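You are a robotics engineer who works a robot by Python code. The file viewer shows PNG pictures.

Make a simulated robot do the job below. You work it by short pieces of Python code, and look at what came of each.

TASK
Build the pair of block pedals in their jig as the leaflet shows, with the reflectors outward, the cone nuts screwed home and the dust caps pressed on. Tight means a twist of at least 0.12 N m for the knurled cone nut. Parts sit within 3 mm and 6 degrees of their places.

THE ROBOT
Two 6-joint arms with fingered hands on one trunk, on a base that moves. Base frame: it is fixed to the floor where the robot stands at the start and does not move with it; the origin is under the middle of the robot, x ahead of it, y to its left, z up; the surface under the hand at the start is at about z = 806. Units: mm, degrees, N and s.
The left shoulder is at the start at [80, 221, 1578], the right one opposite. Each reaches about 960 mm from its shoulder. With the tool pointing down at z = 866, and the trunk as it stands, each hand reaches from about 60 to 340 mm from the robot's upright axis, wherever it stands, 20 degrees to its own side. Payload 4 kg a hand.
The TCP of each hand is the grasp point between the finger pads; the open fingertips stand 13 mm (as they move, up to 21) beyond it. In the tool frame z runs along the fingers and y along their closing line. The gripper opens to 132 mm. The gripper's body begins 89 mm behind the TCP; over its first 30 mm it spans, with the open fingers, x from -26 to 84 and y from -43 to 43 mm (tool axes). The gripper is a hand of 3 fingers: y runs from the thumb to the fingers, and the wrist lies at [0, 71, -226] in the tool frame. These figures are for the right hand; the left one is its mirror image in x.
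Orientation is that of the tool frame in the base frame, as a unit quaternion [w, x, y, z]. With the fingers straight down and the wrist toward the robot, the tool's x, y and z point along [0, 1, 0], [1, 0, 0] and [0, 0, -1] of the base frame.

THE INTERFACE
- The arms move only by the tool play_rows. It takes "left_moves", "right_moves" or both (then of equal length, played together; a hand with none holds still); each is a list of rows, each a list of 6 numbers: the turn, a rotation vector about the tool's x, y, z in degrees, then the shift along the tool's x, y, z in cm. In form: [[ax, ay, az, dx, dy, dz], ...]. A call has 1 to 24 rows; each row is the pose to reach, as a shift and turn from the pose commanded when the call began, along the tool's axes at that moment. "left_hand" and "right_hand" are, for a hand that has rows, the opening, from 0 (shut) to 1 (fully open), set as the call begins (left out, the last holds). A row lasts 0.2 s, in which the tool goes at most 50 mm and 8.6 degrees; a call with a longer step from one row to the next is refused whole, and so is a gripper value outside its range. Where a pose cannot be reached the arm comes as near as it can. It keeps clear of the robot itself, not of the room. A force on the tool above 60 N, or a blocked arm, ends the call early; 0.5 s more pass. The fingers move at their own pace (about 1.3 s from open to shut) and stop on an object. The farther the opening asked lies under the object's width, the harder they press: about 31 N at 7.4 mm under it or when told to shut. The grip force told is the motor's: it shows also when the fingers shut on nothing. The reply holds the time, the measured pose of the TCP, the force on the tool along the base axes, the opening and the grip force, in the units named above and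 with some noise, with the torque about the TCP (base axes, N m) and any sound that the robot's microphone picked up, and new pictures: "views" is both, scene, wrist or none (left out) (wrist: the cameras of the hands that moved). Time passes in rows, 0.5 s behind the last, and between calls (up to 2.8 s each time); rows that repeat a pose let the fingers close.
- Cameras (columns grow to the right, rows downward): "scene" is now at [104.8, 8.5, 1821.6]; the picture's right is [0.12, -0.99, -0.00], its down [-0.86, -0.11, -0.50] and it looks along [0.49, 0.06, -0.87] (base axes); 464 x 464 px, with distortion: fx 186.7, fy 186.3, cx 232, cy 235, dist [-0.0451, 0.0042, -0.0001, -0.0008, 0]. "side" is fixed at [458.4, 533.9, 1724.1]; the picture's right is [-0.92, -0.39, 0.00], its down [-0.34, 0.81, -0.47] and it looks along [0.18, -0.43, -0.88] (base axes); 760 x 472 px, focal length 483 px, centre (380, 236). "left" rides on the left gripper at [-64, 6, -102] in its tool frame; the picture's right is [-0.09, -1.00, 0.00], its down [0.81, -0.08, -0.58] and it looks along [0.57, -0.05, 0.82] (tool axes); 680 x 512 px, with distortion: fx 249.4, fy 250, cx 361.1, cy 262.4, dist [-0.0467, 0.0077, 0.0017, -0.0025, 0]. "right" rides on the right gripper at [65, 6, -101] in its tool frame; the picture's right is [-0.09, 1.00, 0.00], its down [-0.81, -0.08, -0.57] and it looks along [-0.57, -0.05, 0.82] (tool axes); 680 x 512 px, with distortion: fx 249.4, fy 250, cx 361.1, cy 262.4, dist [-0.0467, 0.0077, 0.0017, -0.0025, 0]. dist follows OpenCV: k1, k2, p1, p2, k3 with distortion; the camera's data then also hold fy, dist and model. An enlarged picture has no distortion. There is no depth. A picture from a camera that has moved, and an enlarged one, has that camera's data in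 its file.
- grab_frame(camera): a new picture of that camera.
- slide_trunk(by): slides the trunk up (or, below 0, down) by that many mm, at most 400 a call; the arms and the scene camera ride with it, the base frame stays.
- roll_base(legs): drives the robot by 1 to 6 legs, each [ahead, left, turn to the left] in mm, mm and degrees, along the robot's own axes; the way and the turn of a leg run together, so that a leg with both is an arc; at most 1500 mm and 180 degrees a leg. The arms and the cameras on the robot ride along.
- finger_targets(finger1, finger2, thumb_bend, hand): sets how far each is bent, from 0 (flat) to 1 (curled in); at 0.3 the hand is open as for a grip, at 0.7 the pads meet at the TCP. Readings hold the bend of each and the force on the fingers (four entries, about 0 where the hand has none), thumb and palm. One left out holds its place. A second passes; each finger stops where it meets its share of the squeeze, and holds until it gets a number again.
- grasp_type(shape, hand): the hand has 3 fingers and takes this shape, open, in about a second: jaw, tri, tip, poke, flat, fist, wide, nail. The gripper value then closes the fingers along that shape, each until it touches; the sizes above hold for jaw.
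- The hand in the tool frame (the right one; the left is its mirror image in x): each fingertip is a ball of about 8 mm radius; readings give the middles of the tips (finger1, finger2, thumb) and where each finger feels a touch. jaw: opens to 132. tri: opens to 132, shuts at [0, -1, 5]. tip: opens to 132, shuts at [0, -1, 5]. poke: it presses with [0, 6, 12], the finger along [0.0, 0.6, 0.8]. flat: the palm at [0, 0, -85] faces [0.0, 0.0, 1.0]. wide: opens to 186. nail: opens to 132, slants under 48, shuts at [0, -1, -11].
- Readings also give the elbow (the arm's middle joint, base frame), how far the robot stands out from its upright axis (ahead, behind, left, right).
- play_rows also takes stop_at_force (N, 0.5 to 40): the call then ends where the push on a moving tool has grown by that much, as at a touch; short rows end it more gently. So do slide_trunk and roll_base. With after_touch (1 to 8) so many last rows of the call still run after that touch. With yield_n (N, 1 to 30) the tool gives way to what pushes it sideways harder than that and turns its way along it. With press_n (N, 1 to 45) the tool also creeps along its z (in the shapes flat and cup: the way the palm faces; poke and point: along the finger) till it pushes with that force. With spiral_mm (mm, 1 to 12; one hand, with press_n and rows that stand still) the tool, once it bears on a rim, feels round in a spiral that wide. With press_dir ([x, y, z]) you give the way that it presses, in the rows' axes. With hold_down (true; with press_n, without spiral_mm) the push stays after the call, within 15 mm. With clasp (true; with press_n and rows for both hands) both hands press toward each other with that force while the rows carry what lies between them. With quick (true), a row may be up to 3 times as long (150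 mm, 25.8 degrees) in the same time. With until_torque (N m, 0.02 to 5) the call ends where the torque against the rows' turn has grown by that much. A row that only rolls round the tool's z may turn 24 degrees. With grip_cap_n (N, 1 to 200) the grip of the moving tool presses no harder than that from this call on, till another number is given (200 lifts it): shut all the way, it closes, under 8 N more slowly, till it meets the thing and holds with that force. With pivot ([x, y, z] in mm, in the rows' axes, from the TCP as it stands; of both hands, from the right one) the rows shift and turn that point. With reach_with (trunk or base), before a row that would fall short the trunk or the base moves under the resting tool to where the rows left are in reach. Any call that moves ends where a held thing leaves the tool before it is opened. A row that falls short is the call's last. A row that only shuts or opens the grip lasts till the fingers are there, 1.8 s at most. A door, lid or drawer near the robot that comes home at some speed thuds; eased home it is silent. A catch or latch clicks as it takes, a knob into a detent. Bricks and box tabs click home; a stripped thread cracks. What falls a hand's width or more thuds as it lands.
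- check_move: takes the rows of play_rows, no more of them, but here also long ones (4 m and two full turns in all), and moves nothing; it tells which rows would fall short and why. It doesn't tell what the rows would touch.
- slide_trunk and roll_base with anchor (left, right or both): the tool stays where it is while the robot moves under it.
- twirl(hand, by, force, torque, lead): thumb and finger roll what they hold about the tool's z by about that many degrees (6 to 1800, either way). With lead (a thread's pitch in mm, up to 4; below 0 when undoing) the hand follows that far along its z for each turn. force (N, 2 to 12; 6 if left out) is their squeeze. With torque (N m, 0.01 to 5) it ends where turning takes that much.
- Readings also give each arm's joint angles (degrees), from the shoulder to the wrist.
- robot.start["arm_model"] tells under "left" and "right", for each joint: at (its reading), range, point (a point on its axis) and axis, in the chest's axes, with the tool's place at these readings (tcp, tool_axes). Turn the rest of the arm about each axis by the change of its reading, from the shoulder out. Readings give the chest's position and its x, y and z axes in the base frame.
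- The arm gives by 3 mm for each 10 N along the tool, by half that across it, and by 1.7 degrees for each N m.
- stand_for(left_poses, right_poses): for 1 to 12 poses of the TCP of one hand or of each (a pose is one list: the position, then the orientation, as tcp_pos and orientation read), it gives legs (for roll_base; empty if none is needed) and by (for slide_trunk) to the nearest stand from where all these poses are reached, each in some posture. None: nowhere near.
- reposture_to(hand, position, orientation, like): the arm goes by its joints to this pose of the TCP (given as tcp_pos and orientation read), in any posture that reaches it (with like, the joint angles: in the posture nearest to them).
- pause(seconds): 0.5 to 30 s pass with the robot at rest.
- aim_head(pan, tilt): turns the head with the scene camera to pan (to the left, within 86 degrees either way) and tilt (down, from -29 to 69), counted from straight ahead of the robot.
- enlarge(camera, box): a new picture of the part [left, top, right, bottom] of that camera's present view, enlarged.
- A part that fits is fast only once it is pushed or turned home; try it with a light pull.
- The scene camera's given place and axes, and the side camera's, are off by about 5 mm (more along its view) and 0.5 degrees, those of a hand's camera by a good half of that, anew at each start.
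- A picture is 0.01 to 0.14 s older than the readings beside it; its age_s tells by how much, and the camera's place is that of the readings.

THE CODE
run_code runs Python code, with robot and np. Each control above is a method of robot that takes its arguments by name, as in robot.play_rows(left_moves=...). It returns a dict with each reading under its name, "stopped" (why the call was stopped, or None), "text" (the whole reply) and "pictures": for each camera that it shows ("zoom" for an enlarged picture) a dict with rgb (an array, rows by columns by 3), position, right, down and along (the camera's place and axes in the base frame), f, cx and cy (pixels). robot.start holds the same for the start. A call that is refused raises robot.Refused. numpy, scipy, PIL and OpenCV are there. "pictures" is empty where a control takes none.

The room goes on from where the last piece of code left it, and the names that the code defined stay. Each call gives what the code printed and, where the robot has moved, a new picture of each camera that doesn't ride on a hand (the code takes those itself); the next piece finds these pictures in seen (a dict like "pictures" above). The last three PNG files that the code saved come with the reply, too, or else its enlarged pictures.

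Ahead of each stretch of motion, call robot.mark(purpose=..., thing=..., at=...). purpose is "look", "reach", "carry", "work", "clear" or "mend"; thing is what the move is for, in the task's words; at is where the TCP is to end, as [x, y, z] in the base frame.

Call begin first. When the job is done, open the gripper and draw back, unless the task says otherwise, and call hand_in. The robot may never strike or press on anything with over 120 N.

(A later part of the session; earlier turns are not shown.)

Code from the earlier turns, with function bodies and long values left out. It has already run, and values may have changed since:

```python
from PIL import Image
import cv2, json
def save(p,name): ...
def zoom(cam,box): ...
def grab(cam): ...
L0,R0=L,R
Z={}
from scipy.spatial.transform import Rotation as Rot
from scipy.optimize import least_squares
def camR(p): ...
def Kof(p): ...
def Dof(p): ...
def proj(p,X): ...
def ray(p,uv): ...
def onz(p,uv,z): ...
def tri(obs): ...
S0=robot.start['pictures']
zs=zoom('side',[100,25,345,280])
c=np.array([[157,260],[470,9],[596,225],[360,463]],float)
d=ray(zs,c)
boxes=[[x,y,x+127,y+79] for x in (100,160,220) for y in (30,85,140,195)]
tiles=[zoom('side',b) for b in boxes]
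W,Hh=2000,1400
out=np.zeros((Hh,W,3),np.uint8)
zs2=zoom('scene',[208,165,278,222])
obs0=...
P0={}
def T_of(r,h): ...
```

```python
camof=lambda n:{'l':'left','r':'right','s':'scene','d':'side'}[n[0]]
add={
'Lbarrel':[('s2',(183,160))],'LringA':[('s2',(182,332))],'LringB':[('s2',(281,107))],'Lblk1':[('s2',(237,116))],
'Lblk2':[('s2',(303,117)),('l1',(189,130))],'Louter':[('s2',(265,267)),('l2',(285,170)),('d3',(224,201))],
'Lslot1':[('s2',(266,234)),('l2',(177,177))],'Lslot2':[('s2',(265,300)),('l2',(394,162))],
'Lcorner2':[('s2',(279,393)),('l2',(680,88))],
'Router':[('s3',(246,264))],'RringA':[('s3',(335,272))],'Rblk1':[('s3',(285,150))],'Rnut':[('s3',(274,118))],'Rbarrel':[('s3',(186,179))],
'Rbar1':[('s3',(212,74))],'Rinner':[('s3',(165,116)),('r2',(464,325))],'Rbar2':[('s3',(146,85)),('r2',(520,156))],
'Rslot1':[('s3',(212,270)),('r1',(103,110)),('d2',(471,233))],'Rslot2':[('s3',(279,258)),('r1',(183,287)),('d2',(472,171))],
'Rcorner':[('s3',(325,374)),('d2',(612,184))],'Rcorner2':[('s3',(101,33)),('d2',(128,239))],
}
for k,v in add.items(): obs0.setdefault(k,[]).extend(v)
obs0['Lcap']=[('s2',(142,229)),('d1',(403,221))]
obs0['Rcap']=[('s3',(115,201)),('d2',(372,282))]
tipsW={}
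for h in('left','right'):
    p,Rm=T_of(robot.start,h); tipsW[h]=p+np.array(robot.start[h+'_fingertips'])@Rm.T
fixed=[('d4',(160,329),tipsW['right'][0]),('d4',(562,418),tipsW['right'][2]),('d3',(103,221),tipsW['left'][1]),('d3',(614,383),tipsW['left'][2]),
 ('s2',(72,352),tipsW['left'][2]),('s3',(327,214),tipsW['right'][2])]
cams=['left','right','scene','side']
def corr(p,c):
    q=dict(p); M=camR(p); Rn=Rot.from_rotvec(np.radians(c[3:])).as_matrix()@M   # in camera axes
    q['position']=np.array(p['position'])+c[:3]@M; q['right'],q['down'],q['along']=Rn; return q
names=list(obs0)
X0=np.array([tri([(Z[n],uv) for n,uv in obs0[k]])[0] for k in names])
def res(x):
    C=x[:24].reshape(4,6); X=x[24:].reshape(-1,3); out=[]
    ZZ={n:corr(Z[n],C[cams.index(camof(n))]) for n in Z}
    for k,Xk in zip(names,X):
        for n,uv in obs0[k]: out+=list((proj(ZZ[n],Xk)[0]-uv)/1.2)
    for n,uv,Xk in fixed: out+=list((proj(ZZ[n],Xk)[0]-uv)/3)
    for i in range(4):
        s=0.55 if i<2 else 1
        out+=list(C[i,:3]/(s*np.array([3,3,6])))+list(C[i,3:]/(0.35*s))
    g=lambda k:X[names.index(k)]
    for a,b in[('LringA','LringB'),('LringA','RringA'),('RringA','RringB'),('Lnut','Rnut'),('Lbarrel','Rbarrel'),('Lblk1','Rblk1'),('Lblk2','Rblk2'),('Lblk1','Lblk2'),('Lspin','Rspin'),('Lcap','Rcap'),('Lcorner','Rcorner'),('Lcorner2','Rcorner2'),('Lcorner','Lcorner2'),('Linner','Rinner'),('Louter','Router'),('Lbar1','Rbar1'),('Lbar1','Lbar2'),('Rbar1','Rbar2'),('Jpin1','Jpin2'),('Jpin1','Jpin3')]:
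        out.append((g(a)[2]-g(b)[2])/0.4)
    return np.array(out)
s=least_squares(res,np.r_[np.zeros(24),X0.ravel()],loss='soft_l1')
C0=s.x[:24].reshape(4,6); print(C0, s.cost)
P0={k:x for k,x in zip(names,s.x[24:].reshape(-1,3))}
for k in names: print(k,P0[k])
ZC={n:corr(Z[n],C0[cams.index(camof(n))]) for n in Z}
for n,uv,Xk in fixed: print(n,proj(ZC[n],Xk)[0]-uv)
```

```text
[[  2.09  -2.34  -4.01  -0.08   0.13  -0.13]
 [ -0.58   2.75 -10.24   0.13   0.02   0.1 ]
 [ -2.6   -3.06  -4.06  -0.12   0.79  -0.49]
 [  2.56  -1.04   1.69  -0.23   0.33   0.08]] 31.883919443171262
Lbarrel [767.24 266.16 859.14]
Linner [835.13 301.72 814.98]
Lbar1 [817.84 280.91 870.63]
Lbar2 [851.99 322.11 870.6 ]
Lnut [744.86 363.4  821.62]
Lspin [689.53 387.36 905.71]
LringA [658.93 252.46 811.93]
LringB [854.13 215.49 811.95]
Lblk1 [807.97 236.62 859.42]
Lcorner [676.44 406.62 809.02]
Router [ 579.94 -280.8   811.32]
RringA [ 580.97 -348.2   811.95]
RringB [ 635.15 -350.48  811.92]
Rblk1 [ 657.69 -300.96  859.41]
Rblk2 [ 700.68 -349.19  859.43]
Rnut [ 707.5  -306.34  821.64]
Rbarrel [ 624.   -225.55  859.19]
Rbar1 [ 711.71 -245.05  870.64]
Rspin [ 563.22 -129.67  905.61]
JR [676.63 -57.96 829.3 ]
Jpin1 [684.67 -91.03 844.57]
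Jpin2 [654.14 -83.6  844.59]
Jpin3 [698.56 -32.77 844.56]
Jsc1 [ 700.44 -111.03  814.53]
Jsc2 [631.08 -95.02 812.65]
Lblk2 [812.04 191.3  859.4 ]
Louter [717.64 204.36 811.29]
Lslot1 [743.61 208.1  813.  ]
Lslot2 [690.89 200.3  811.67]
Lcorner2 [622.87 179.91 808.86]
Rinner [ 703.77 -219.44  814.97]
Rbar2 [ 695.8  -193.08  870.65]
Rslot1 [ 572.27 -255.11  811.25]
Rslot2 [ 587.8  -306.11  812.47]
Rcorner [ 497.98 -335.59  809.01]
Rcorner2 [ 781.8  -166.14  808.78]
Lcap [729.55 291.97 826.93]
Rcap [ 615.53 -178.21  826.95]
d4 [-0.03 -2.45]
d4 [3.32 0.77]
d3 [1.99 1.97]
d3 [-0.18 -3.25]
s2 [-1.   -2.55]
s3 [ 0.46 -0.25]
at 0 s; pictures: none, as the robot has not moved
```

```python
AM=robot.start['arm_model']
idx=[0,1,3,4,5,6]
def rotm(a,th):
    K=np.array([[0,-a[2],a[1]],[a[2],0,-a[0]],[-a[1],a[0],0]]); return np.eye(3)+np.sin(th)*K+(1-np.cos(th))*K@K
ARM={}
for h in('left','right'):
    m=AM[h]; ax=np.array(m['axis'])[idx]; ax/=np.linalg.norm(ax,axis=1)[:,None]
    u,_,vt=np.linalg.svd(np.array(m['tool_axes']).T)
    ARM[h]=dict(q0=np.array(m['at'])[idx],pt=np.array(m['point'])[idx],ax=ax,rng=np.array(m['range'])[idx],tcp=np.array(m['tcp']),R=u@vt)
def fk(h,q,full=False):
    A=ARM[h];Rm=np.eye(3);t=np.zeros(3);pts=[];axs=[]
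    for i in range(6):
        pts.append(Rm@A['pt'][i]+t);axs.append(Rm@A['ax'][i])
        Ri=rotm(A['ax'][i],np.radians(q[i]-A['q0'][i])); t=t+Rm@(A['pt'][i]-Ri@A['pt'][i]); Rm=Rm@Ri
    p=Rm@A['tcp']+t;Rt=Rm@A['R']
    return (p,Rt,np.array(pts),np.array(axs)) if full else (p,Rt)
def ik(h,p,Rt,q):
    q=np.array(q,float)
    for it in range(60):
        pp,RR,pts,axs=fk(h,q,True)
        e=np.r_[(p-pp)/300,Rot.from_matrix(Rt@RR.T).as_rotvec()]
        if np.linalg.norm(e)<1e-4: return q,True
        J=np.r_[np.cross(axs,pp-pts).T/300,axs.T]
        dq=J.T@np.linalg.solve(J@J.T+1e-4*np.eye(6),e); dq*=min(1,0.3/np.abs(dq).max()); q+=np.degrees(dq)
    return q,False
def Rdown(yaw):
    # tool z down, tool y at heading yaw (deg) in the base frame
    c,s=np.cos(np.radians(yaw)),np.sin(np.radians(yaw)); y=np.array([c,s,0]); z=np.array([0,0,-1.]); return np.c_[np.cross(y,z),y,z]
def margin(h,q): r=ARM[h]['rng']; return np.minimum(q-r[:,0],r[:,1]-q)
def scan(h,pc,yaws):
    out={}
    for sgn in(1,-1):
        q=ARM[h]['q0'].copy()
        for yw in sorted([y for y in yaws if y*sgn>=0],key=abs):
            q2,ok=ik(h,pc,Rdown(yw),q)
            if ok:q=q2
            out[yw]=(q2,ok)
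    return out
yaws=list(range(-180,181,20))
for dz in(0,-150,-300):
  for pc in([680,60,870],[500,60,870]):
    o=scan('left',np.array(pc)-np.array([6,0,1578+dz]),yaws)
    print('trunk',dz,pc)
    for yw in yaws:
        q,ok=o[yw]; print('  ',yw,ok,np.round(q),round(margin('left',q).min()))
```

```text
trunk 0 [680, 60, 870]
   -180 False [-17.  45.   8. -30. -16. 221.] -49
   -160 False [-19.  51.  -5. -55. -25. -96.] -7
   -140 False [-21.  52.  -3. -51. -40. -82.] -5
   -120 False [-22.  52.  -2. -46. -54. -71.] -4
   -100 False [-21.  46.  12. -39. -70. -62.] 10
   -80 False [-21.  47.  12. -31. -82. -49.] 10
   -60 False [-19.  48.  13. -22. -92. -34.] 11
   -40 False [-18.  48.  13. -12. -98. -19.] 11
   -20 False [ -16.   48.   14.   -2. -101.   -4.] 12
   0 False [ -14.   48.   14.    8. -101.   12.] 12
   20 False [-12.  48.  13.  17. -96.  27.] 11
   40 False [-10.  48.  13.  26. -88.  42.] 11
   60 False [ -9.  47.  13.  34. -78.  56.] 11
   80 False [ -9.  46.  13.  41. -66.  69.] 11
   100 False [ -9.  53.  -4.  49. -46.  76.] -6
   120 False [-10.  51.  -3.  53. -33.  90.] -5
   140 False [-12.  46.   7.  42. -22. 119.] 5
   160 False [-14.  37.  24.   6. -22. 171.] 1
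   180 False [-17.  45.   8. -30. -16. 221.] -49
trunk 0 [500, 60, 870]
   -180 True [ -25.    3.   74.  -23.  -43. -143.] 29
   -160 True [ -28.    5.   72.  -36.  -54. -116.] 56
   -140 True [-30.   9.  67. -41. -66. -97.] 49
   -120 True [-30.  13.  61. -41. -78. -80.] 37
   -100 True [-30.  18.  54. -37. -89. -64.] 26
   -80 True [-28.  23.  47. -30. -96. -48.] 19
   -60 True [ -26.   27.   40.  -21. -101.  -32.] 14
   -40 True [ -24.   30.   34.  -11. -104.  -15.] 11
   -20 True [ -21.   32.   32.    1. -104.    1.] 11
   0 True [ -18.   30.   35.   12. -103.   17.] 12
   20 True [ -16.   27.   41.   23. -101.   33.] 14
   40 True [-14.  22.  48.  31. -96.  50.] 19
   60 True [-12.  18.  55.  38. -88.  66.] 27
   80 True [-12.  13.  62.  41. -77.  82.] 38
   100 True [-13.   9.  68.  41. -65.  99.] 50
   120 True [-15.   5.  72.  35. -52. 119.] 53
   140 True [-18.   3.  75.  22. -42. 146.] 26
   160 True [-21.   2.  75.  -1. -38. 182.] -10
   180 True [-25.   3.  74. -23. -43. 217.] -45
trunk -150 [680, 60, 870]
   -180 True [ -17.   28.   65.  -13.  -55. -159.] 13
   -160 True [ -19.   30.   61.  -27.  -62. -134.] 38
   -140 True [ -21.   34.   55.  -36.  -71. -113.] 44
   -120 True [-22.  40.  45. -40. -80. -93.] 35
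   -100 True [-21.  48.  29. -39. -87. -73.] 27
   -80 False [-21.  56.  14. -33. -93. -54.] 12
   -60 False [-19.  61.   4. -24. -98. -37.] 2
   -40 False [ -18.   64.    0.  -13. -102.  -20.] -2
   -20 False [ -16.   65.   -3.   -3. -103.   -4.] -5
   0 False [ -14.   66.   -4.    8. -100.   12.] -6
   20 False [ -12.   63.    2.   19. -100.   28.] 0
   40 False [-10.  61.   5.  29. -94.  44.] 3
   60 False [ -9.  59.   8.  37. -85.  59.] 6
   80 True [ -8.  43.  38.  40. -85.  83.] 30
   100 True [ -9.  37.  50.  39. -76. 103.] 39
   120 True [-10.  32.  58.  33. -66. 123.] 49
   140 True [-12.  29.  64.  21. -58. 146.] 26
   160 True [-14.  27.  66.   5. -54. 173.] -1
   180 True [-17.  28.  65. -13. -55. 201.] -29
trunk -150 [500, 60, 870]
   -180 True [ -25.    1.  103.  -17.  -67. -154.] 18
   -160 True [ -28.    3.  100.  -29.  -76. -132.] 39
   -140 True [ -30.    6.   96.  -37.  -87. -114.] 28
   -120 True [-30.  10.  92. -40. -99. -97.] 16
   -100 True [ -30.   13.   87.  -40. -110.  -81.] 5
   -80 True [ -28.   17.   82.  -36. -121.  -65.] -6
   -60 True [ -26.   20.   78.  -27. -129.  -45.] -14
   -40 True [ -24.   21.   75.  -15. -135.  -23.] -20
   -20 True [ -21.   22.   74.    1. -136.    1.] -21
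   0 True [ -18.   21.   75.   16. -134.   26.] -19
   20 True [ -16.   19.   78.   29. -128.   47.] -13
   40 True [ -14.   17.   82.   37. -120.   66.] -5
   60 True [ -12.   13.   87.   40. -109.   83.] 6
   80 True [-12.   9.  92.  40. -98.  99.] 17
   100 True [-13.   6.  97.  37. -86. 115.] 29
   120 True [-15.   2. 100.  28. -75. 134.] 38
   140 True [-18.   0. 103.  16. -66. 156.] 16
   160 True [-21.  -0. 103.  -1. -63. 181.] -9
   180 True [-25.   1. 103. -17. -67. 206.] -34
trunk -300 [680, 60, 870]
   -180 True [ -17.   31.   84.  -11.  -78. -164.] 8
   -160 True [ -19.   33.   81.  -24.  -82. -145.] 27
   -140 True [ -21.   36.   76.  -34.  -90. -126.] 25
   -120 True [ -22.   40.   69.  -40. -100. -109.] 15
   -100 True [ -21.   45.   61.  -42. -109.  -92.] 6
   -80 True [ -21.   50.   51.  -39. -118.  -73.] -3
   -60 True [ -19.   55.   42.  -31. -125.  -52.] -10
   -40 True [ -18.   59.   32.  -18. -128.  -29.] -13
   -20 True [ -16.   62.   26.   -4. -129.   -6.] -14
   0 True [ -14.   61.   29.   11. -129.   17.] -14
   20 True [ -12.   57.   37.   25. -127.   41.] -12
   40 True [ -10.   52.   46.   35. -122.   63.] -7
   60 True [  -9.   47.   56.   41. -114.   83.] 1
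   80 True [  -8.   42.   65.   42. -104.  100.] 11
   100 True [ -9.  38.  73.  38. -95. 118.] 20
   120 True [-10.  35.  79.  30. -86. 135.] 29
   140 True [-12.  32.  83.  18. -80. 154.] 18
   160 True [-14.  31.  85.   4. -77. 175.] -3
   180 True [-17.  31.  84. -11. -78. 196.] -24
trunk -300 [500, 60, 870]
   -180 True [ -25.    8.  120.  -16.  -91. -161.] 11
   -160 True [ -28.   10.  117.  -29.  -97. -144.] 18
   -140 True [ -29.   13.  113.  -39. -106. -129.] 9
   -120 True [ -30.   16.  109.  -46. -116. -114.] -1
   -100 True [ -30.   20.  104.  -49. -127. -100.] -12
   -80 True [ -28.   22.   99.  -49. -138.  -85.] -23
   -60 True [ -26.   25.   96.  -43. -148.  -65.] -33
   -40 True [ -24.   26.   93.  -27. -156.  -37.] -41
   -20 True [ -21.   27.   92.    2. -159.    2.] -44
   0 True [ -18.   26.   93.   29. -155.   41.] -40
   20 True [ -16.   25.   96.   44. -147.   68.] -32
   40 True [ -14.   22.  100.   49. -137.   86.] -22
   60 True [ -12.   19.  104.   49. -126.  102.] -11
   80 True [ -12.   16.  109.   45. -115.  116.] 0
   100 True [ -13.   13.  114.   38. -105.  130.] 10
   120 True [-15.  10. 118.  27. -96. 145.] 19
   140 True [-18.   8. 120.  14. -91. 163.] 9
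   160 True [-21.   8. 121.  -1. -89. 181.] -9
   180 True [-25.   8. 120. -16. -91. 199.] -27
at 0 s; pictures: none, as the robot has not moved
```

```python
from PIL import ImageDraw
def ortho(p,c,z,half=25,ppm=12,yaw=0,grid=5):
    # top view on plane z; up = heading yaw, left = yaw+90
    n=int(2*half*ppm); g=(np.arange(n)-(n-1)/2)/ppm
    a=np.radians(yaw); u=np.array([np.cos(a),np.sin(a)]); v=np.array([-np.sin(a),np.cos(a)])
    XY=np.array(c[:2])[None,None]-g[:,None,None]*u-g[None,:,None]*v
    X=np.concatenate([XY,np.full((n,n,1),z)],2).reshape(-1,3)
    cc=(X-p['position'])@camR(p).T; x=cc[:,0]/cc[:,2]; y=cc[:,1]/cc[:,2]; D=Dof(p); r2=x*x+y*y; k=1+D[0]*r2+D[1]*r2*r2
    xd=x*k+2*D[2]*x*y+D[3]*(r2+2*x*x); yd=y*k+D[2]*(r2+2*y*y)+2*D[3]*x*y; K=Kof(p)
    im=cv2.remap(np.asarray(p['rgb']).astype(np.uint8),(xd*K[0,0]+K[0,2]).reshape(n,n).astype(np.float32),(yd*K[1,1]+K[1,2]).reshape(n,n).astype(np.float32),cv2.INTER_CUBIC)
    if grid:
        ov=im.copy()
        for t in np.arange(-(half//grid)*grid,half+.1,grid):
            i=int(round((n-1)/2+t*ppm)); col=(255,0,0) if abs(t)<1e-6 else (0,255,255)
            cv2.line(ov,(i,0),(i,n),col,1); cv2.line(ov,(0,i),(n,i),col,1)
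        im=cv2.addWeighted(ov,0.35,im,0.65,0)
    return im
def gam(im,g=0.6): return (255*(im/255.)**g).astype(np.uint8)
def sheet(ims,cols,name):
    h=max(i.shape[0] for i in ims);w=max(i.shape[1] for i in ims);rows=-(-len(ims)//cols)
    o=np.zeros((rows*h,cols*w,3),np.uint8)
    for k,i in enumerate(ims): o[k//cols*h:k//cols*h+i.shape[0],k%cols*w:k%cols*w+i.shape[1]]=i
    Image.fromarray(o).save(name)
ims=[gam(ortho(ZC[n],P0[k],P0[k][2],half=20,ppm=10)) for k,n in [('Lblk1','l1'),('Lblk2','l1'),('Rblk1','r1'),('Rblk2','r1'),('LringA','l2'),('RringB','r1'),('Rbarrel','r2'),('Rnut','r1'),('Rcap','r2')]]
sheet(ims,3,'a.png')
ims=[ortho(ZC[n],P0[k],P0[k][2],half=45,ppm=6) for k,n in [('Linner','l3'),('Rinner','r2'),('Louter','l2'),('Router','r1')]]
sheet(ims,2,'b.png')
zl=corr(zoom('scene',[205,150,285,230]),C0[2]); sd=corr(S0['side'],C0[3])
for a,b in zip([(102,165.4),(271.1,29.8),(339.2,146.5),(211.7,275.1)],[(49,45),(426,136),(351,397),(21,302)]): print(tri([(sd,a),(zl,b)]))
sheet([gam(ortho(ZC['s4'],(692,9),829.3,half=110,ppm=5,yaw=-13.3,grid=10))],1,'c.png')
```

```text
(array([1081.86,  264.33, 1065.77]), [0.4632857527233453, 0.4632857527231483])
(array([ 983.77, -141.91, 1065.04]), [0.23606552471851486, 0.2360655247185523])
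(array([ 838.77, -107.78,  805.36]), [0.10044154934423984, 0.10044154934437725])
(array([935.78, 300.04, 808.  ]), [1.3919594352301758, 1.39195943523001])
at 0 s; pictures: a.png, b.png, c.png
```

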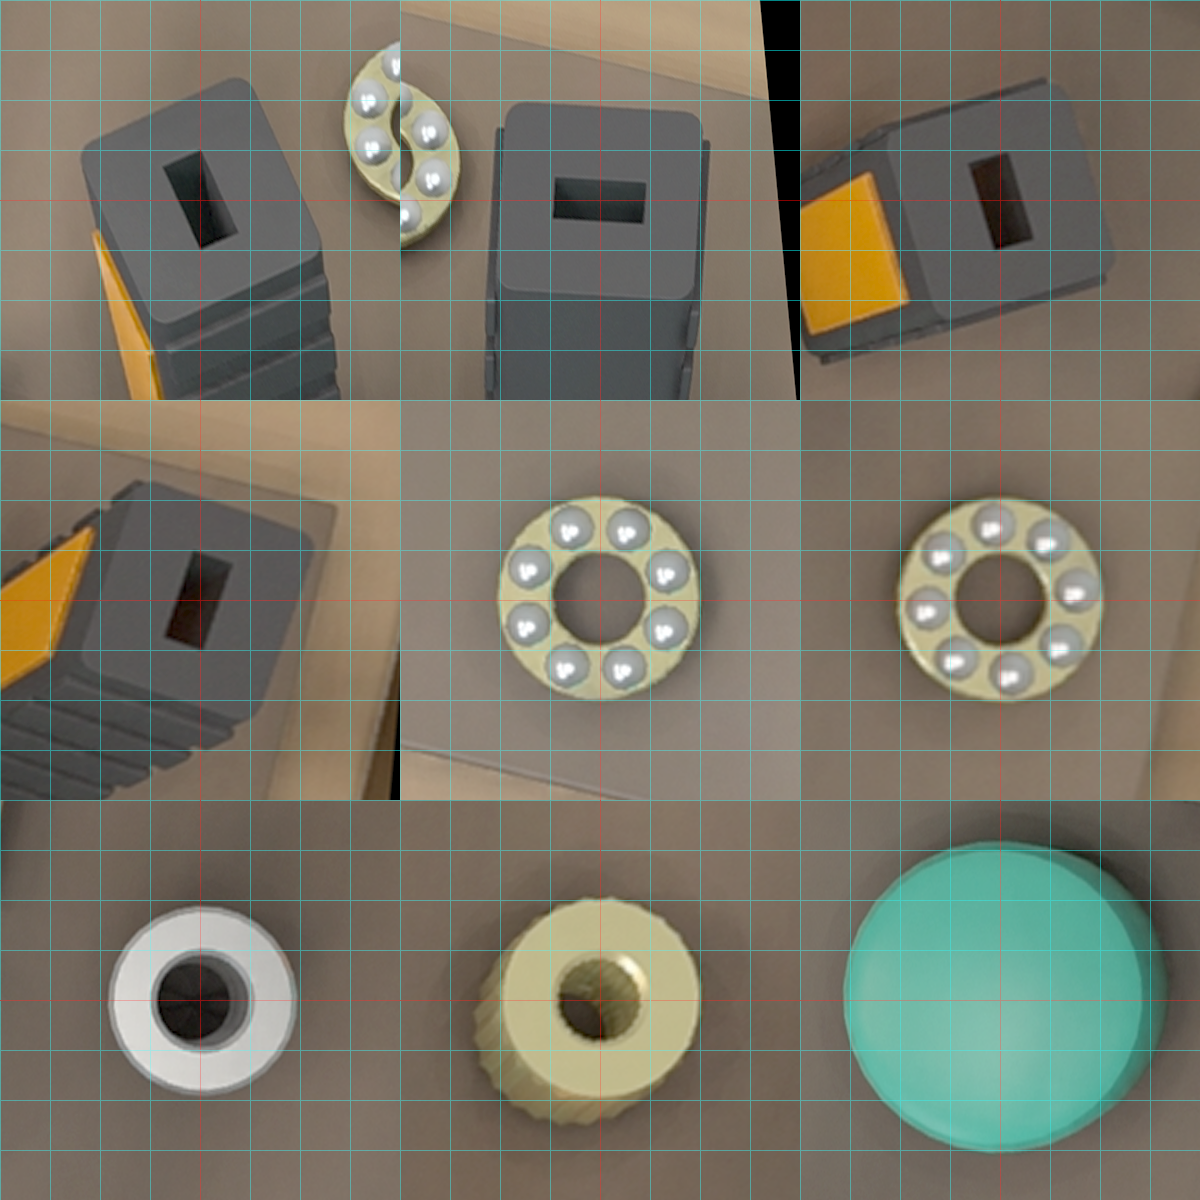

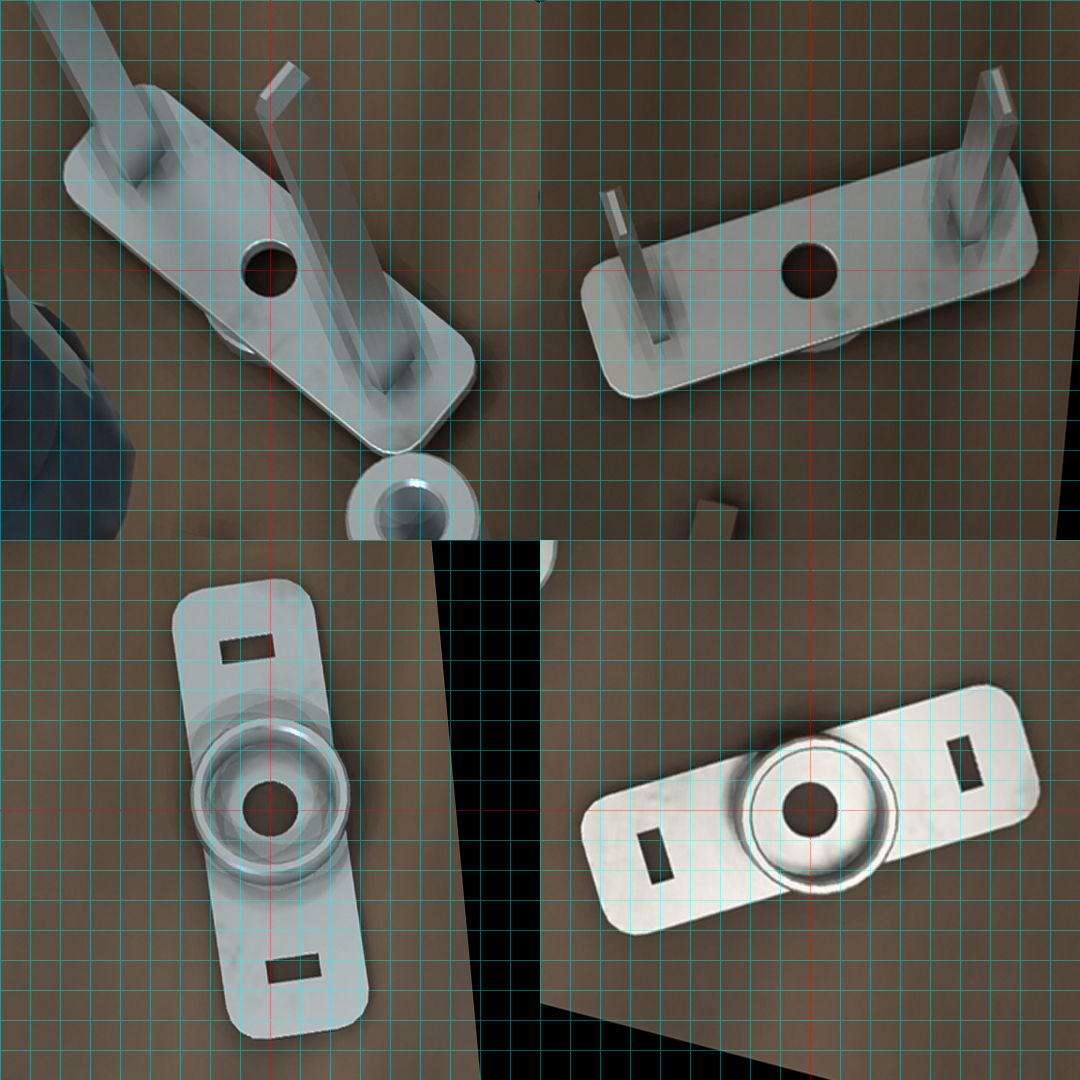

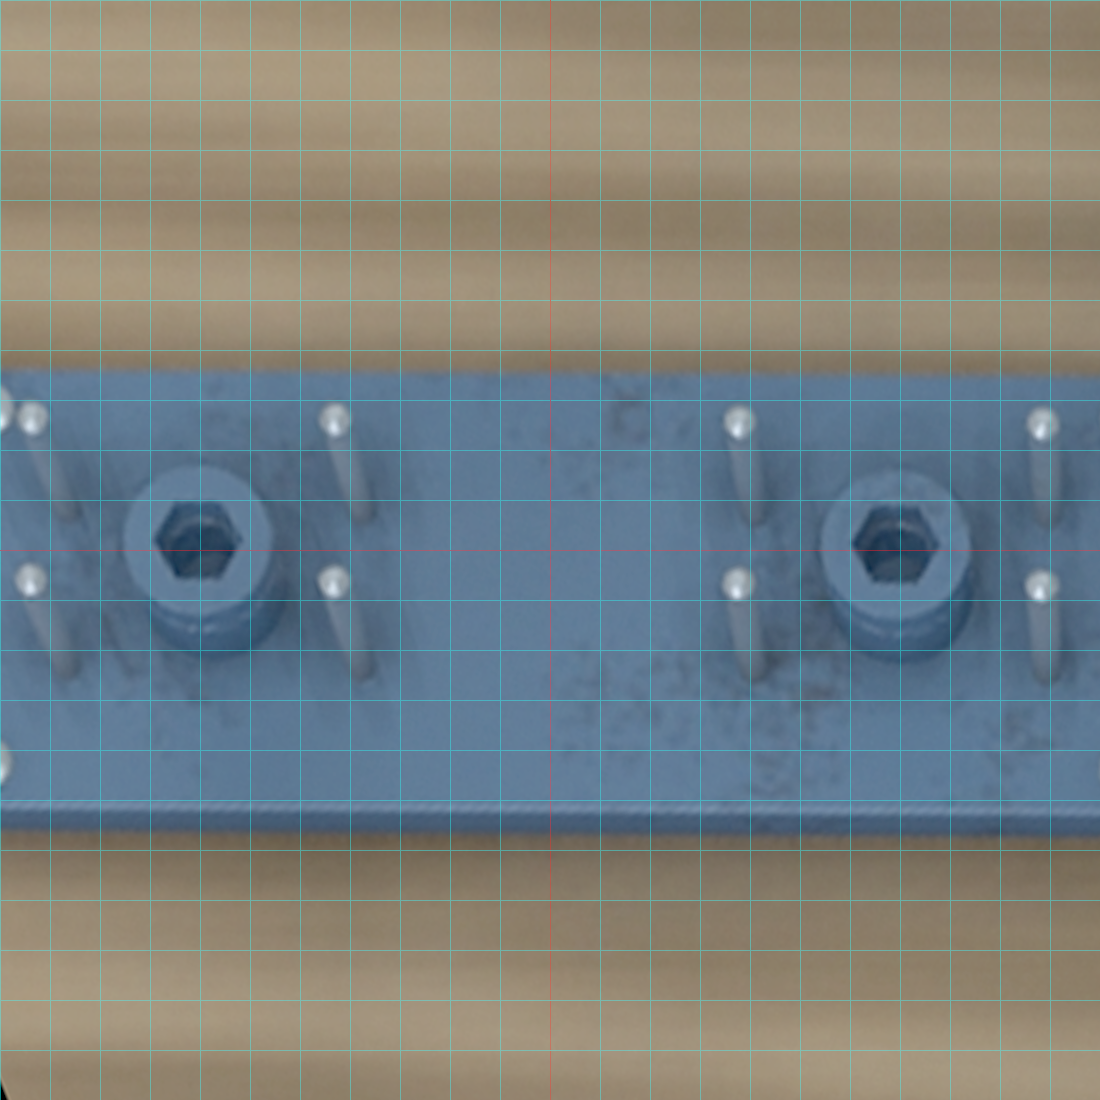

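```python
HD=-13.5
ua=np.array([np.cos(np.radians(HD)),np.sin(np.radians(HD)),0]); va=np.array([-ua[1],ua[0],0])
def uv(P): return np.array([np.dot(P[:2],ua[:2]),np.dot(P[:2],va[:2])])
P0['JL']=P0['JR']+140*va
def solve(h,pc,yaw):
    q=np.array([0,25,60,0,-95,0.]); 
    rad=np.degrees(np.arctan2(pc[1]-(221 if h=='left' else -221),pc[0]-74))
    sg=1 if h=='left' else -1
    rel=yaw-rad
    q=np.array([rad*sg,25,60,sg*35*np.sin(np.radians(rel)),-80-25*np.cos(np.radians(rel)),sg*rel])
    return ik(h,pc,Rdown(yaw),q)
need=[('left','Linner',0,0,-26.3,(820,850)),('left','Louter',0,0,-68,(812,880)),('left','Lblk1',0,0,-142.5,(839,940)),('left','Lblk2',0,0,-79.5,(839,900)),
('left','Lspin',0,0,-110,(880,940)),('left','LringA',0,0,-120,(812,900)),('left','LringB',0,0,-130,(812,900)),
('left','JL',0,0,-180,(835,960)),('left','JL',0,27,-180,(870,950)),
('right','Rinner',0,0,30.5,(820,850)),('right','Router',0,0,30,(812,850)),('right','Rblk1',0,0,31.5,(839,870)),('right','Rblk2',0,0,-4.5,(839,900)),
('right','JR',0,0,180,(835,960)),('right','JR',0,-27,180,(870,950)),('right','JR',0,27,0,(870,935))]
for u0 in(130,170,210):
  print('u0',u0)
  for h,k,du,dv,yw,zz in need:
    w=uv(P0[k])+[du-u0,dv-168]; s=''
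    for dz in (0,-25,-50,-75,-100,-125):
        s+=' | '
        for z in zz:
            q,ok=solve(h,np.array([w[0]-3,w[1],z-1578-dz]),yw); m=margin(h,q)
            s+=('%3d/%d'%(m.min(),m.argmin()) if ok else '  xx ')+' '
    print('%-7s%6.0f'%(k,yw),s)
```

```text
u0 130
Linner    -26  |   xx    xx   |   xx    xx   |   xx    xx   |   xx    xx   |   xx    xx   |   xx    6/4 
Louter    -68  |   xx   18/4  |  27/4  13/4  |  21/4   9/4  |  16/4   5/4  |  12/4   2/4  |   8/4  -1/4 
Lblk1    -142  |  41/2  40/5  |  50/2  38/5  |  46/5  36/5  |  43/5  34/5  |  40/5  32/5  |  38/5  30/5 
Lblk2     -80  |   xx   20/2  |   xx   26/4  |   xx   21/4  |  29/4  17/4  |  23/4  13/4  |  19/4  10/4 
Lspin    -110  |  53/4  45/4  |  50/4  42/4  |  46/4  38/4  |  43/4  35/4  |  39/4  31/4  |  36/4  28/4 
LringA   -120  |  55/4  43/4  |  52/4  40/4  |  48/4  37/4  |  45/4  33/4  |  42/4  30/4  |  38/4  27/4 
LringB   -130  |   xx   40/2  |   xx   48/2  |   xx   53/4  |  34/2  49/4  |  44/2  45/4  |  52/2  41/4 
JL       -180  |  28/5  17/5  |  25/5  15/5  |  22/5  14/5  |  20/5  13/5  |  18/5  12/5  |  17/5  11/5 
JL       -180  |  18/5  13/5  |  16/5  12/5  |  15/5  11/5  |  13/5  10/5  |  12/5   9/5  |  11/5   8/5 
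Rinner     30  |   xx    xx   |   xx    xx   |   xx    xx   |   xx    xx   |   xx    9/4  |  11/4   1/4 
Router     30  |   xx   16/4  |  20/4  10/4  |  13/4   5/4  |   7/4   0/4  |   2/4  -3/4  |  -1/4  -7/4 
Rblk1      32  |   xx    xx   |   xx    xx   |   xx   13/4  |  15/4   6/4  |   7/4   1/4  |   2/4  -3/4 
Rblk2      -4  |   xx    xx   |   xx    xx   |   xx    xx   |   xx    xx   |   xx    xx   |   xx    1/4 
JR        180  |  30/5  18/5  |  26/5  17/5  |  23/5  15/5  |  21/5  14/5  |  19/5  13/5  |  18/5  12/5 
JR        180  |  20/5  14/5  |  18/5  13/5  |  16/5  12/5  |  14/5  11/5  |  13/5  10/5  |  12/5   9/5 
JR          0  |   xx    3/4  |   xx   -2/4  |   8/4  -7/4  |   0/4 -12/4  |  -4/4 -16/4  |  -9/4 -20/4 
u0 170
Linner    -26  |   xx    xx   |   xx    xx   |   xx    xx   |   xx    9/4  |  11/4   3/4  |   4/4  -1/4 
Louter    -68  |  28/4  14/4  |  22/4  10/4  |  17/4   7/4  |  13/4   3/4  |   9/4   0/4  |   6/4  -3/4 
Lblk1    -142  |  53/5  39/5  |  48/5  37/5  |  45/5  35/5  |  42/5  33/5  |  39/5  31/5  |  37/5  29/5 
Lblk2     -80  |   xx   25/4  |  28/2  21/4  |  27/4  17/4  |  22/4  13/4  |  18/4   9/4  |  14/4   6/4 
Lspin    -110  |  54/4  46/4  |  51/4  43/4  |  47/4  38/2  |  44/4  35/2  |  40/2  31/2  |  36/2  27/2 
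LringA   -120  |  54/4  43/4  |  51/4  39/4  |  48/4  36/4  |  44/4  33/4  |  41/4  29/4  |  38/4  26/4 
LringB   -130  |   xx   55/2  |  29/2  53/4  |  42/2  49/4  |  51/2  46/4  |  55/4  42/4  |  51/4  39/4 
JL       -180  |  30/5  19/5  |  27/5  17/5  |  24/5  16/5  |  22/5  15/5  |  20/5  14/5  |  19/5  13/5 
JL       -180  |  20/5  15/5  |  18/5  14/5  |  17/5  13/5  |  15/5  11/5  |  14/5  10/5  |  13/5  10/5 
Rinner     30  |   xx    xx   |   xx    xx   |   xx   12/4  |  15/4   5/4  |   6/4   0/4  |   0/4  -5/4 
Router     30  |  21/4  11/4  |  14/4   6/4  |   9/4   2/4  |   4/4  -1/4  |   0/4  -5/4  |  -3/4  -9/4 
Rblk1      32  |   xx   19/4  |  21/2  11/4  |  13/4   5/4  |   7/4   0/4  |   2/4  -3/4  |  -2/4  -7/4 
Rblk2      -4  |   xx    xx   |   xx    xx   |   xx    xx   |   xx    0/4  |   xx   -6/4  |   4/4 -11/4 
JR        180  |  32/5  20/5  |  28/5  19/5  |  26/5  17/5  |  24/5  16/5  |  22/5  15/5  |  20/5  14/5 
JR        180  |  22/5  16/5  |  20/5  15/5  |  18/5  14/5  |  16/5  13/5  |  15/5  12/5  |  14/5  11/5 
JR          0  |  15/4  -2/4  |   6/4  -7/4  |   0/4 -11/4  |  -4/4 -16/4  |  -9/4 -19/4  | -13/4 -23/4 
u0 210
Linner    -26  |   xx    xx   |   xx   15/4  |  17/4   8/4  |   9/4   3/4  |   4/4  -1/4  |   0/4  -5/4 
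Louter    -68  |  24/4  12/4  |  19/4   8/4  |  15/4   5/4  |  11/4   1/4  |   7/4  -1/4  |   4/4  -5/4 
Lblk1    -142  |  51/5  39/5  |  47/5  36/5  |  44/5  34/5  |  41/5  32/5  |  39/5  31/5  |  37/5  29/5 
Lblk2     -80  |  33/4  21/4  |  27/4  17/4  |  23/4  13/4  |  19/4  10/4  |  15/4   7/4  |  11/4   3/4 
Lspin    -110  |  52/1  42/2  |  49/2  38/2  |  44/2  33/2  |  39/2  29/2  |  35/2  26/2  |  31/2  22/2 
LringA   -120  |  53/4  42/4  |  50/4  39/4  |  47/4  36/4  |  44/4  33/4  |  41/4  29/4  |  38/4  26/2 
LringB   -130  |  35/2  54/4  |  47/2  51/4  |  55/2  47/4  |  56/4  43/4  |  53/4  40/4  |  49/4  36/4 
JL       -180  |  33/5  22/5  |  30/5  20/5  |  27/5  19/5  |  25/5  17/5  |  23/5  16/5  |  22/5  15/5 
JL       -180  |  23/5  17/5  |  21/5  16/5  |  19/5  15/5  |  18/5  14/5  |  16/5  13/5  |  15/5  11/5 
Rinner     30  |   xx   19/4  |  15/2  10/4  |  12/4   4/4  |   5/4   0/4  |   0/4  -5/4  |  -4/4  -9/4 
Router     30  |  17/4   9/4  |  12/4   5/4  |   7/4   0/4  |   3/4  -3/4  |   0/4  -6/4  |  -4/4 -10/4 
Rblk1      32  |  20/4  11/4  |  13/4   6/4  |   7/4   1/4  |   3/4  -2/4  |  -1/4  -6/4  |  -5/4 -10/4 
Rblk2      -4  |   xx    xx   |   xx    4/4  |   xx   -2/4  |   7/4  -8/4  |   0/4 -12/4  |  -5/4 -17/4 
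JR        180  |  34/5  23/5  |  31/5  21/5  |  29/5  20/5  |  27/5  18/5  |  25/5  17/5  |  23/5  16/5 
JR        180  |  25/5  19/5  |  23/5  17/5  |  21/5  16/5  |  19/5  15/5  |  18/5  14/5  |  16/5  13/5 
JR          0  |   7/4  -5/4  |   1/4 -10/4  |  -3/4 -14/4  |  -7/4 -18/4  | -11/4 -22/4  | -16/4 -25/4
at 0 s; pictures: none, as the robot has not moved
```

```python
need2=[('left','Linner',0,0,-26.3,(817,845)),('left','JL',0,0,-180,(835,960)),('left','JL',0,27,-180,(870,950)),
('right','Rinner',0,0,30.5,(817,845)),('right','Router',0,0,30,(812,840)),('right','Rblk1',0,0,31.5,(839,870)),('right','Rblk2',0,0,-4.5,(839,870)),('right','Rblk2',0,0,175.5,(839,870)),
('right','JR',0,27,0,(870,935)),('right','JL',0,27,0,(870,935))]
for u0,v0 in((170,140),(190,140),(190,168),(215,150)):
  print('u0',u0,v0)
  for h,k,du,dv,yw,zz in need2:
    w=uv(P0[k])+[du-u0,dv-v0]; s=''
    for dz in (5,-15,-35,-55,-75,-95):
        s+=' | '
        for z in zz:
            q,ok=solve(h,np.array([w[0]-3,w[1],z-1578-dz]),yw); m=margin(h,q)
            s+=('%3d/%d'%(m.min(),m.argmin()) if ok else '  xx ')+' '
    print('%-7s%6.0f'%(k,yw),s)
def quat(Rm): q=Rot.from_matrix(Rm).as_quat(); return [float(q[3]),float(q[0]),float(q[1]),float(q[2])]
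print(robot.stand_for(right_poses=[[700.7,-349.2,839]+quat(Rdown(-18)),[700.7,-349.2,900]+quat(Rdown(-18))])['text'])
print(robot.check_move(right_moves=[[0,0,0,0,-12,5]])['text'])
```

```text
u0 170 140
Linner    -26  |   xx    xx   |   xx    xx   |   xx    xx   |   xx    xx   |   xx   13/4  |  17/4   7/4 
JL       -180  |  24/5  15/5  |  22/5  14/5  |  20/5  13/5  |  19/5  12/5  |  17/5  11/5  |  16/5  10/5 
JL       -180  |  15/5  10/5  |  13/5   9/5  |  12/5   9/5  |  11/5   8/5  |  10/5   7/5  |   9/5   6/5 
Rinner     30  |   xx    xx   |   xx    xx   |   xx    xx   |   xx   13/4  |  15/2   6/4  |   8/4   1/4 
Router     30  |  21/4  13/4  |  15/4   9/4  |  11/4   5/4  |   6/4   1/4  |   3/4  -1/4  |   0/4  -4/4 
Rblk1      32  |   xx   19/4  |   xx   12/4  |  16/4   7/4  |  10/4   3/4  |   5/4   0/4  |   1/4  -4/4 
Rblk2      -4  |   xx    xx   |   xx    xx   |   xx    xx   |   xx    xx   |   xx    xx   |   xx    1/4 
Rblk2     176  | -22/5 -20/5  | -20/5 -19/5  | -19/5 -18/5  | -18/5 -17/5  | -18/5 -17/5  | -17/5 -16/5 
JR          0  |   xx    0/4  |  13/4  -3/4  |   6/4  -7/4  |   1/4 -10/4  |  -2/4 -14/4  |  -6/4 -17/4 
JL          0  |   xx    xx   |   xx    xx   |   xx   11/4  |   xx    4/4  |   xx    0/4  |  13/4  -3/4 
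u0 190 140
Linner    -26  |   xx    xx   |   xx    xx   |   xx    xx   |   xx   14/4  |  17/4   8/4  |  10/4   4/4 
JL       -180  |  26/5  16/5  |  23/5  15/5  |  21/5  14/5  |  20/5  13/5  |  18/5  12/5  |  17/5  11/5 
JL       -180  |  16/5  11/5  |  14/5  10/5  |  13/5   9/5  |  12/5   9/5  |  11/5   8/5  |  10/5   7/5 
Rinner     30  |   xx    xx   |   xx    xx   |   xx   14/4  |  18/4   7/4  |   9/4   2/4  |   4/4  -1/4 
Router     30  |  18/4  12/4  |  13/4   8/4  |   9/4   4/4  |   5/4   0/4  |   2/4  -2/4  |  -1/4  -5/4 
Rblk1      32  |   xx   14/4  |  17/4   9/4  |  12/4   5/4  |   7/4   1/4  |   3/4  -2/4  |   0/4  -5/4 
Rblk2      -4  |   xx    xx   |   xx    xx   |   xx    xx   |   xx    8/4  |   xx    1/4  |   5/4  -3/4 
Rblk2     176  | -22/5 -20/5  | -21/5 -19/5  | -20/5 -18/5  | -19/5 -18/5  | -18/5 -17/5  | -18/5 -17/5 
JR          0  |  15/4  -1/4  |   8/4  -5/4  |   3/4  -8/4  |   0/4 -12/4  |  -4/4 -15/4  |  -8/4 -18/4 
JL          0  |   xx    xx   |   xx   11/4  |   xx    5/4  |   xx    1/4  |  13/4  -2/4  |   7/4  -6/4 
u0 190 168
Linner    -26  |   xx    xx   |   xx    xx   |   xx   17/2  |   xx   12/4  |  15/4   7/4  |   9/4   2/4 
JL       -180  |  32/5  21/5  |  29/5  19/5  |  27/5  18/5  |  25/5  17/5  |  24/5  16/5  |  22/5  15/5 
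JL       -180  |  22/5  16/5  |  20/5  15/5  |  19/5  14/5  |  18/5  13/5  |  16/5  13/5  |  15/5  12/5 
Rinner     30  |   xx    xx   |   xx    xx   |   xx   13/4  |  17/4   7/4  |   9/4   2/4  |   4/4  -1/4 
Router     30  |  20/4  13/4  |  15/4   9/4  |  11/4   5/4  |   7/4   2/4  |   3/4   0/4  |   0/4  -4/4 
Rblk1      32  |   xx   15/4  |  19/4  10/4  |  13/4   6/4  |   8/4   2/4  |   4/4   0/4  |   1/4  -4/4 
Rblk2      -4  |   xx    xx   |   xx    xx   |   xx    xx   |   xx    xx   |   xx    3/4  |   7/4  -2/4 
Rblk2     176  | -29/5 -26/5  | -27/5 -25/5  | -25/5 -24/5  | -24/5 -23/5  | -23/5 -22/5  | -22/5 -21/5 
JR          0  |  11/4  -3/4  |   6/4  -7/4  |   1/4 -10/4  |  -2/4 -14/4  |  -6/4 -17/4  |  -9/4 -20/4 
JL          0  |   xx   12/4  |   xx    6/4  |   xx    1/4  |  13/4  -2/4  |   7/4  -5/4  |   2/4  -9/4 
u0 215 150
Linner    -26  |   xx    xx   |   xx   21/4  |   xx   14/4  |  16/4   9/4  |  10/4   4/4  |   6/4   0/4 
JL       -180  |  30/5  19/5  |  28/5  18/5  |  26/5  17/5  |  24/5  16/5  |  22/5  15/5  |  21/5  14/5 
JL       -180  |  20/5  15/5  |  18/5  14/5  |  17/5  13/5  |  16/5  12/5  |  15/5  11/5  |  14/5  10/5 
Rinner     30  |   xx    xx   |   xx   14/4  |  17/4   8/4  |  10/4   3/4  |   5/4   0/4  |   0/4  -4/4 
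Router     30  |  17/4  11/4  |  12/4   7/4  |   8/4   3/4  |   5/4   0/4  |   1/4  -2/4  |  -1/4  -5/4 
Rblk1      32  |  19/4  11/4  |  14/4   7/4  |   9/4   3/4  |   5/4   0/4  |   1/4  -3/4  |  -1/4  -6/4 
Rblk2      -4  |   xx    xx   |   xx    xx   |   xx    8/4  |  13/4   1/4  |   4/4  -3/4  |   0/4  -7/4 
Rblk2     176  | -25/5 -23/5  | -24/5 -22/5  | -23/5 -21/5  | -22/5 -20/5  | -21/5 -20/5  | -20/5 -19/5 
JR          0  |   9/4  -4/4  |   4/4  -7/4  |   0/4 -11/4  |  -3/4 -14/4  |  -6/4 -17/4  | -10/4 -20/4 
JL          0  |   xx   10/4  |   xx    5/4  |  16/2   1/4  |  11/4  -2/4  |   6/4  -5/4  |   2/4  -8/4 
legs: [[525.0, 75.0, 0.0]]
by: 0.0
right hand would fall short: row 1 (row 1: joint 5 at its end (1 is at the shoulder); short by 127.0 mm and 0.0 degrees; no clear posture reaches the last pose from here; it does with the base 318.0 mm ahead and 318.0 to the left; it does with the tool turned by [0.0, -15.0, 0.0] degrees about the base axes; with reach_with the robot looks for a place from which the rows are in reach)
right fingertips at the last pose, as now bent (base frame): [[570.0, -274.0, 932.0], [570.0, -298.0, 932.0], [421.0, -286.0, 933.0]]
at 0 s; pictures: scene, side
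```

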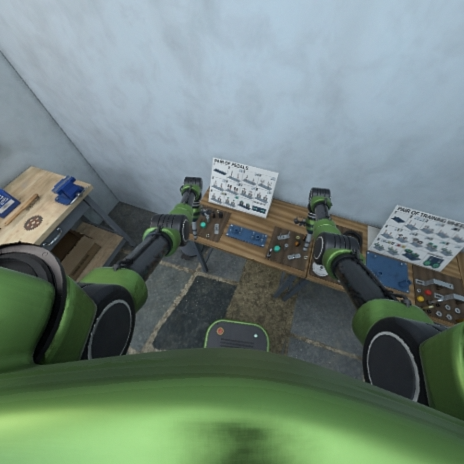

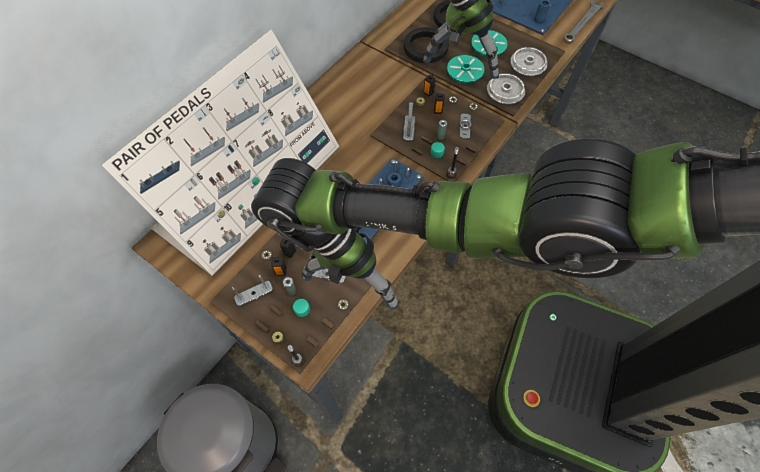

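```python
TB=np.c_[ua,va,[0,0,1.]]            # table frame -> base frame
st=dict(robot.start); YAW={'left':13.5,'right':13.5}; LOG=[]
def pose(h,r=None):
    p,Rm=T_of(r or st,h); return TB.T@p,TB.T@Rm
def yaw_of(h,Rm):
    y=np.degrees(np.arctan2(Rm[1,1]-Rm[0,0],Rm[0,1]+Rm[1,0])); return YAW[h]+(y-YAW[h]+180)%360-180
def cur(h):
    p,Rm=pose(h); return np.r_[p,yaw_of(h,Rm)]
def upd(r):
    global st
    for k,v in r.items():
        if k not in('pictures',): st[k]=v
    LOG.append({k:v for k,v in r.items() if k!='pictures'}); return r
def show(h,r=None):
    r=r or st; p,Rm=pose(h,r)
    print(h,'pos',p,'yaw %.2f'%yaw_of(h,Rm),'tilt',np.degrees(Rm[:2,2]),'F',TB.T@np.array(r[h+'_wrist_force']),'T',TB.T@np.array(r[h+'_wrist_torque']),'gap',r[h+'_finger_gap'],'grip',r[h+'_grasp_force'],'ff',r[h+'_finger forces'],'\n   tips',r[h+'_fingertips'],'q',r[h+'_joint angles'],'chest',r['chest position'],'stopped',r.get('stopped'))
def extra(r):
    keys=[k for k in robot.start if k not in('text','pictures','arm_model','stopped')]
    for l in r['text'].split('\n'):
        if l.split(':')[0] not in keys: print('  >>',l)
def curve(wps,v=40,w=7.5,rnd=18,n=None,ease=True):
    W=np.array(wps,float); pts=[W[0]]
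    L=lambda a,b:max(np.linalg.norm(a[:3]-b[:3]),abs(a[3]-b[3])*v/w)
    for i in range(1,len(W)-1):
        la,lb=L(W[i-1],W[i]),L(W[i],W[i+1]); a=W[i]+(W[i-1]-W[i])*min(.5,rnd/max(la,1e-6)); b=W[i]+(W[i+1]-W[i])*min(.5,rnd/max(lb,1e-6))
        for t in np.linspace(0,1,9): pts.append((1-t)**2*a+2*t*(1-t)*W[i]+t*t*b)
    pts.append(W[-1]); pts=np.array(pts); s=np.r_[0,np.cumsum([L(a,b)+1e-9 for a,b in zip(pts[:-1],pts[1:])])]
    need=s[-1]/v
    if n is None: n=int(np.ceil(need+(1.6 if ease else 0)))
    n=max(n,1); sp=np.ones(n)
    if ease and n>=3: sp[0]=.55; sp[-1]=.35; sp[-2]=min(sp[-2],.75)
    t=np.cumsum(sp)/sp.sum()*s[-1]
    return np.array([np.interp(t,s,pts[:,k]) for k in range(4)]).T
def rows_of(h,P):
    p0,R0=pose(h); out=[]
    for x in P:
        Rt=Rdown(x[3]); y0=yaw_of(h,R0)
        rv=Rot.from_matrix(R0.T@Rt).as_rotvec(degrees=True)
        out.append([float(a) for a in np.r_[rv,R0.T@(x[:3]-p0)/10]])
    return out
def reach(h,P,dz=0):
    c=TB.T@np.array(st['chest position']); A=TB.T@np.array(st['chest axes']).T
    q=np.array(st[h+'_joint angles'])[idx]; out=[]
    for x in P:
        q,ok=ik(h,A.T@(x[:3]-c-[0,0,dz]),A.T@Rdown(x[3]),q); m=margin(h,q); out.append('%d/%d'%(m.min(),m.argmin()) if ok else 'xx')
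    return ' '.join(out)
def play(paths,hands={},check=False,**kw):
    n=max(len(P) for P in paths.values()); a={}
    for h,P in paths.items():
        P=np.array(list(P)+[P[-1]]*(n-len(P))); a[h+'_moves']=rows_of(h,P)
    if check:
        for h,P in paths.items(): print(h,len(P),reach(h,P))
        print(robot.check_move(**a)['text']); return
    for h,o in hands.items(): a[h+'_hand']=float(o)
    r=upd(robot.play_rows(**a,**kw))
    for h,P in paths.items():
        if not r['stopped']: YAW[h]=P[-1][3]
        YAW[h]=cur(h)[3]; show(h)
    extra(r); return r
def mark(purpose,thing,at): robot.mark(purpose=purpose,thing=thing,at=[float(x) for x in TB@np.array(at[:3],float)])
PT={k:TB.T@v for k,v in P0.items()}
for k in PT: print(k,PT[k])
def body(x,y,z,yaw): return np.r_[TB.T@np.array([x+3.3,y-.5,z]),yaw+13.5]
U0,V0=205,155
eL=body(PT['Lspin'][0]-U0,PT['Lspin'][1]-V0,1010,-105); eR=body(PT['Rspin'][0]-U0,PT['Rspin'][1]-V0,1010,150)
pl=curve([cur('left'),body(605,280,988,-60),eL],rnd=120,n=22); pr=curve([cur('right'),body(605,-270,987,70),eR],rnd=120,n=22)
play({'left':pl,'right':pr},check=True)
```

```text
Lbarrel [683.91 437.92 859.14]
Linner [741.62 488.34 814.98]
Lbar1 [729.66 464.07 870.63]
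Lbar2 [753.26 512.1  870.6 ]
Lnut [639.45 527.25 821.62]
Lspin [580.05 537.63 905.71]
LringA [581.79 399.3  811.93]
LringB [780.23 408.93 811.95]
Lblk1 [730.41 418.7  859.42]
Lcorner [562.83 553.3  809.02]
Router [ 629.46 -137.66  811.32]
RringA [ 646.2  -202.95  811.95]
RringB [ 699.42 -192.53  811.92]
Rblk1 [ 709.78 -139.11  859.41]
Rblk2 [ 762.84 -175.98  859.43]
Rnut [ 759.47 -132.71  821.64]
Rbarrel [659.42 -73.65 859.19]
Rbar1 [749.25 -72.13 870.64]
Rspin [577.93   5.39 905.61]
JR [671.47 101.6  829.3 ]
Jpin1 [687.    71.32 844.57]
Jpin2 [655.58  71.42 844.59]
Jpin3 [686.91 131.21 844.56]
Jsc1 [707.01  55.55 814.53]
Jsc2 [635.83  54.92 812.65]
Lblk2 [744.95 375.59 859.4 ]
Louter [650.1  366.24 811.29]
Lslot1 [674.49 375.94 813.  ]
Lslot2 [625.04 356.05 811.67]
Lcorner2 [563.67 320.35 808.86]
Rinner [735.55 -49.08 814.97]
Rbar2 [721.65 -25.32 870.65]
Rslot1 [ 616.01 -114.47  811.25]
Rslot2 [ 643.02 -160.44  812.47]
Rcorner [ 562.56 -210.06  809.01]
Rcorner2 [798.98  20.96 808.78]
Lcap [641.24 454.22 826.93]
Rcap [640.12 -29.6  826.95]
JL [671.47 241.6  829.3 ]
left 22 2/4 2/4 1/4 1/4 1/4 1/4 2/4 3/4 4/4 4/4 5/4 6/4 8/4 10/4 12/4 15/4 18/4 22/4 26/4 30/4 33/2 32/2
right 22 1/4 1/4 1/4 1/4 2/4 3/4 5/4 7/4 9/4 11/4 13/4 15/4 17/4 19/4 21/4 24/4 27/4 29/4 32/4 31/2 28/2 27/2
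every row is in reach
left fingertips at the last pose, as now bent (base frame): [[346.0, 315.0, 1006.0], [369.0, 309.0, 1006.0], [396.0, 456.0, 1007.0]]
right fingertips at the last pose, as now bent (base frame): [[303.0, -123.0, 1007.0], [315.0, -102.0, 1007.0], [438.0, -187.0, 1008.0]]
at 0 s; pictures: scene, side
```

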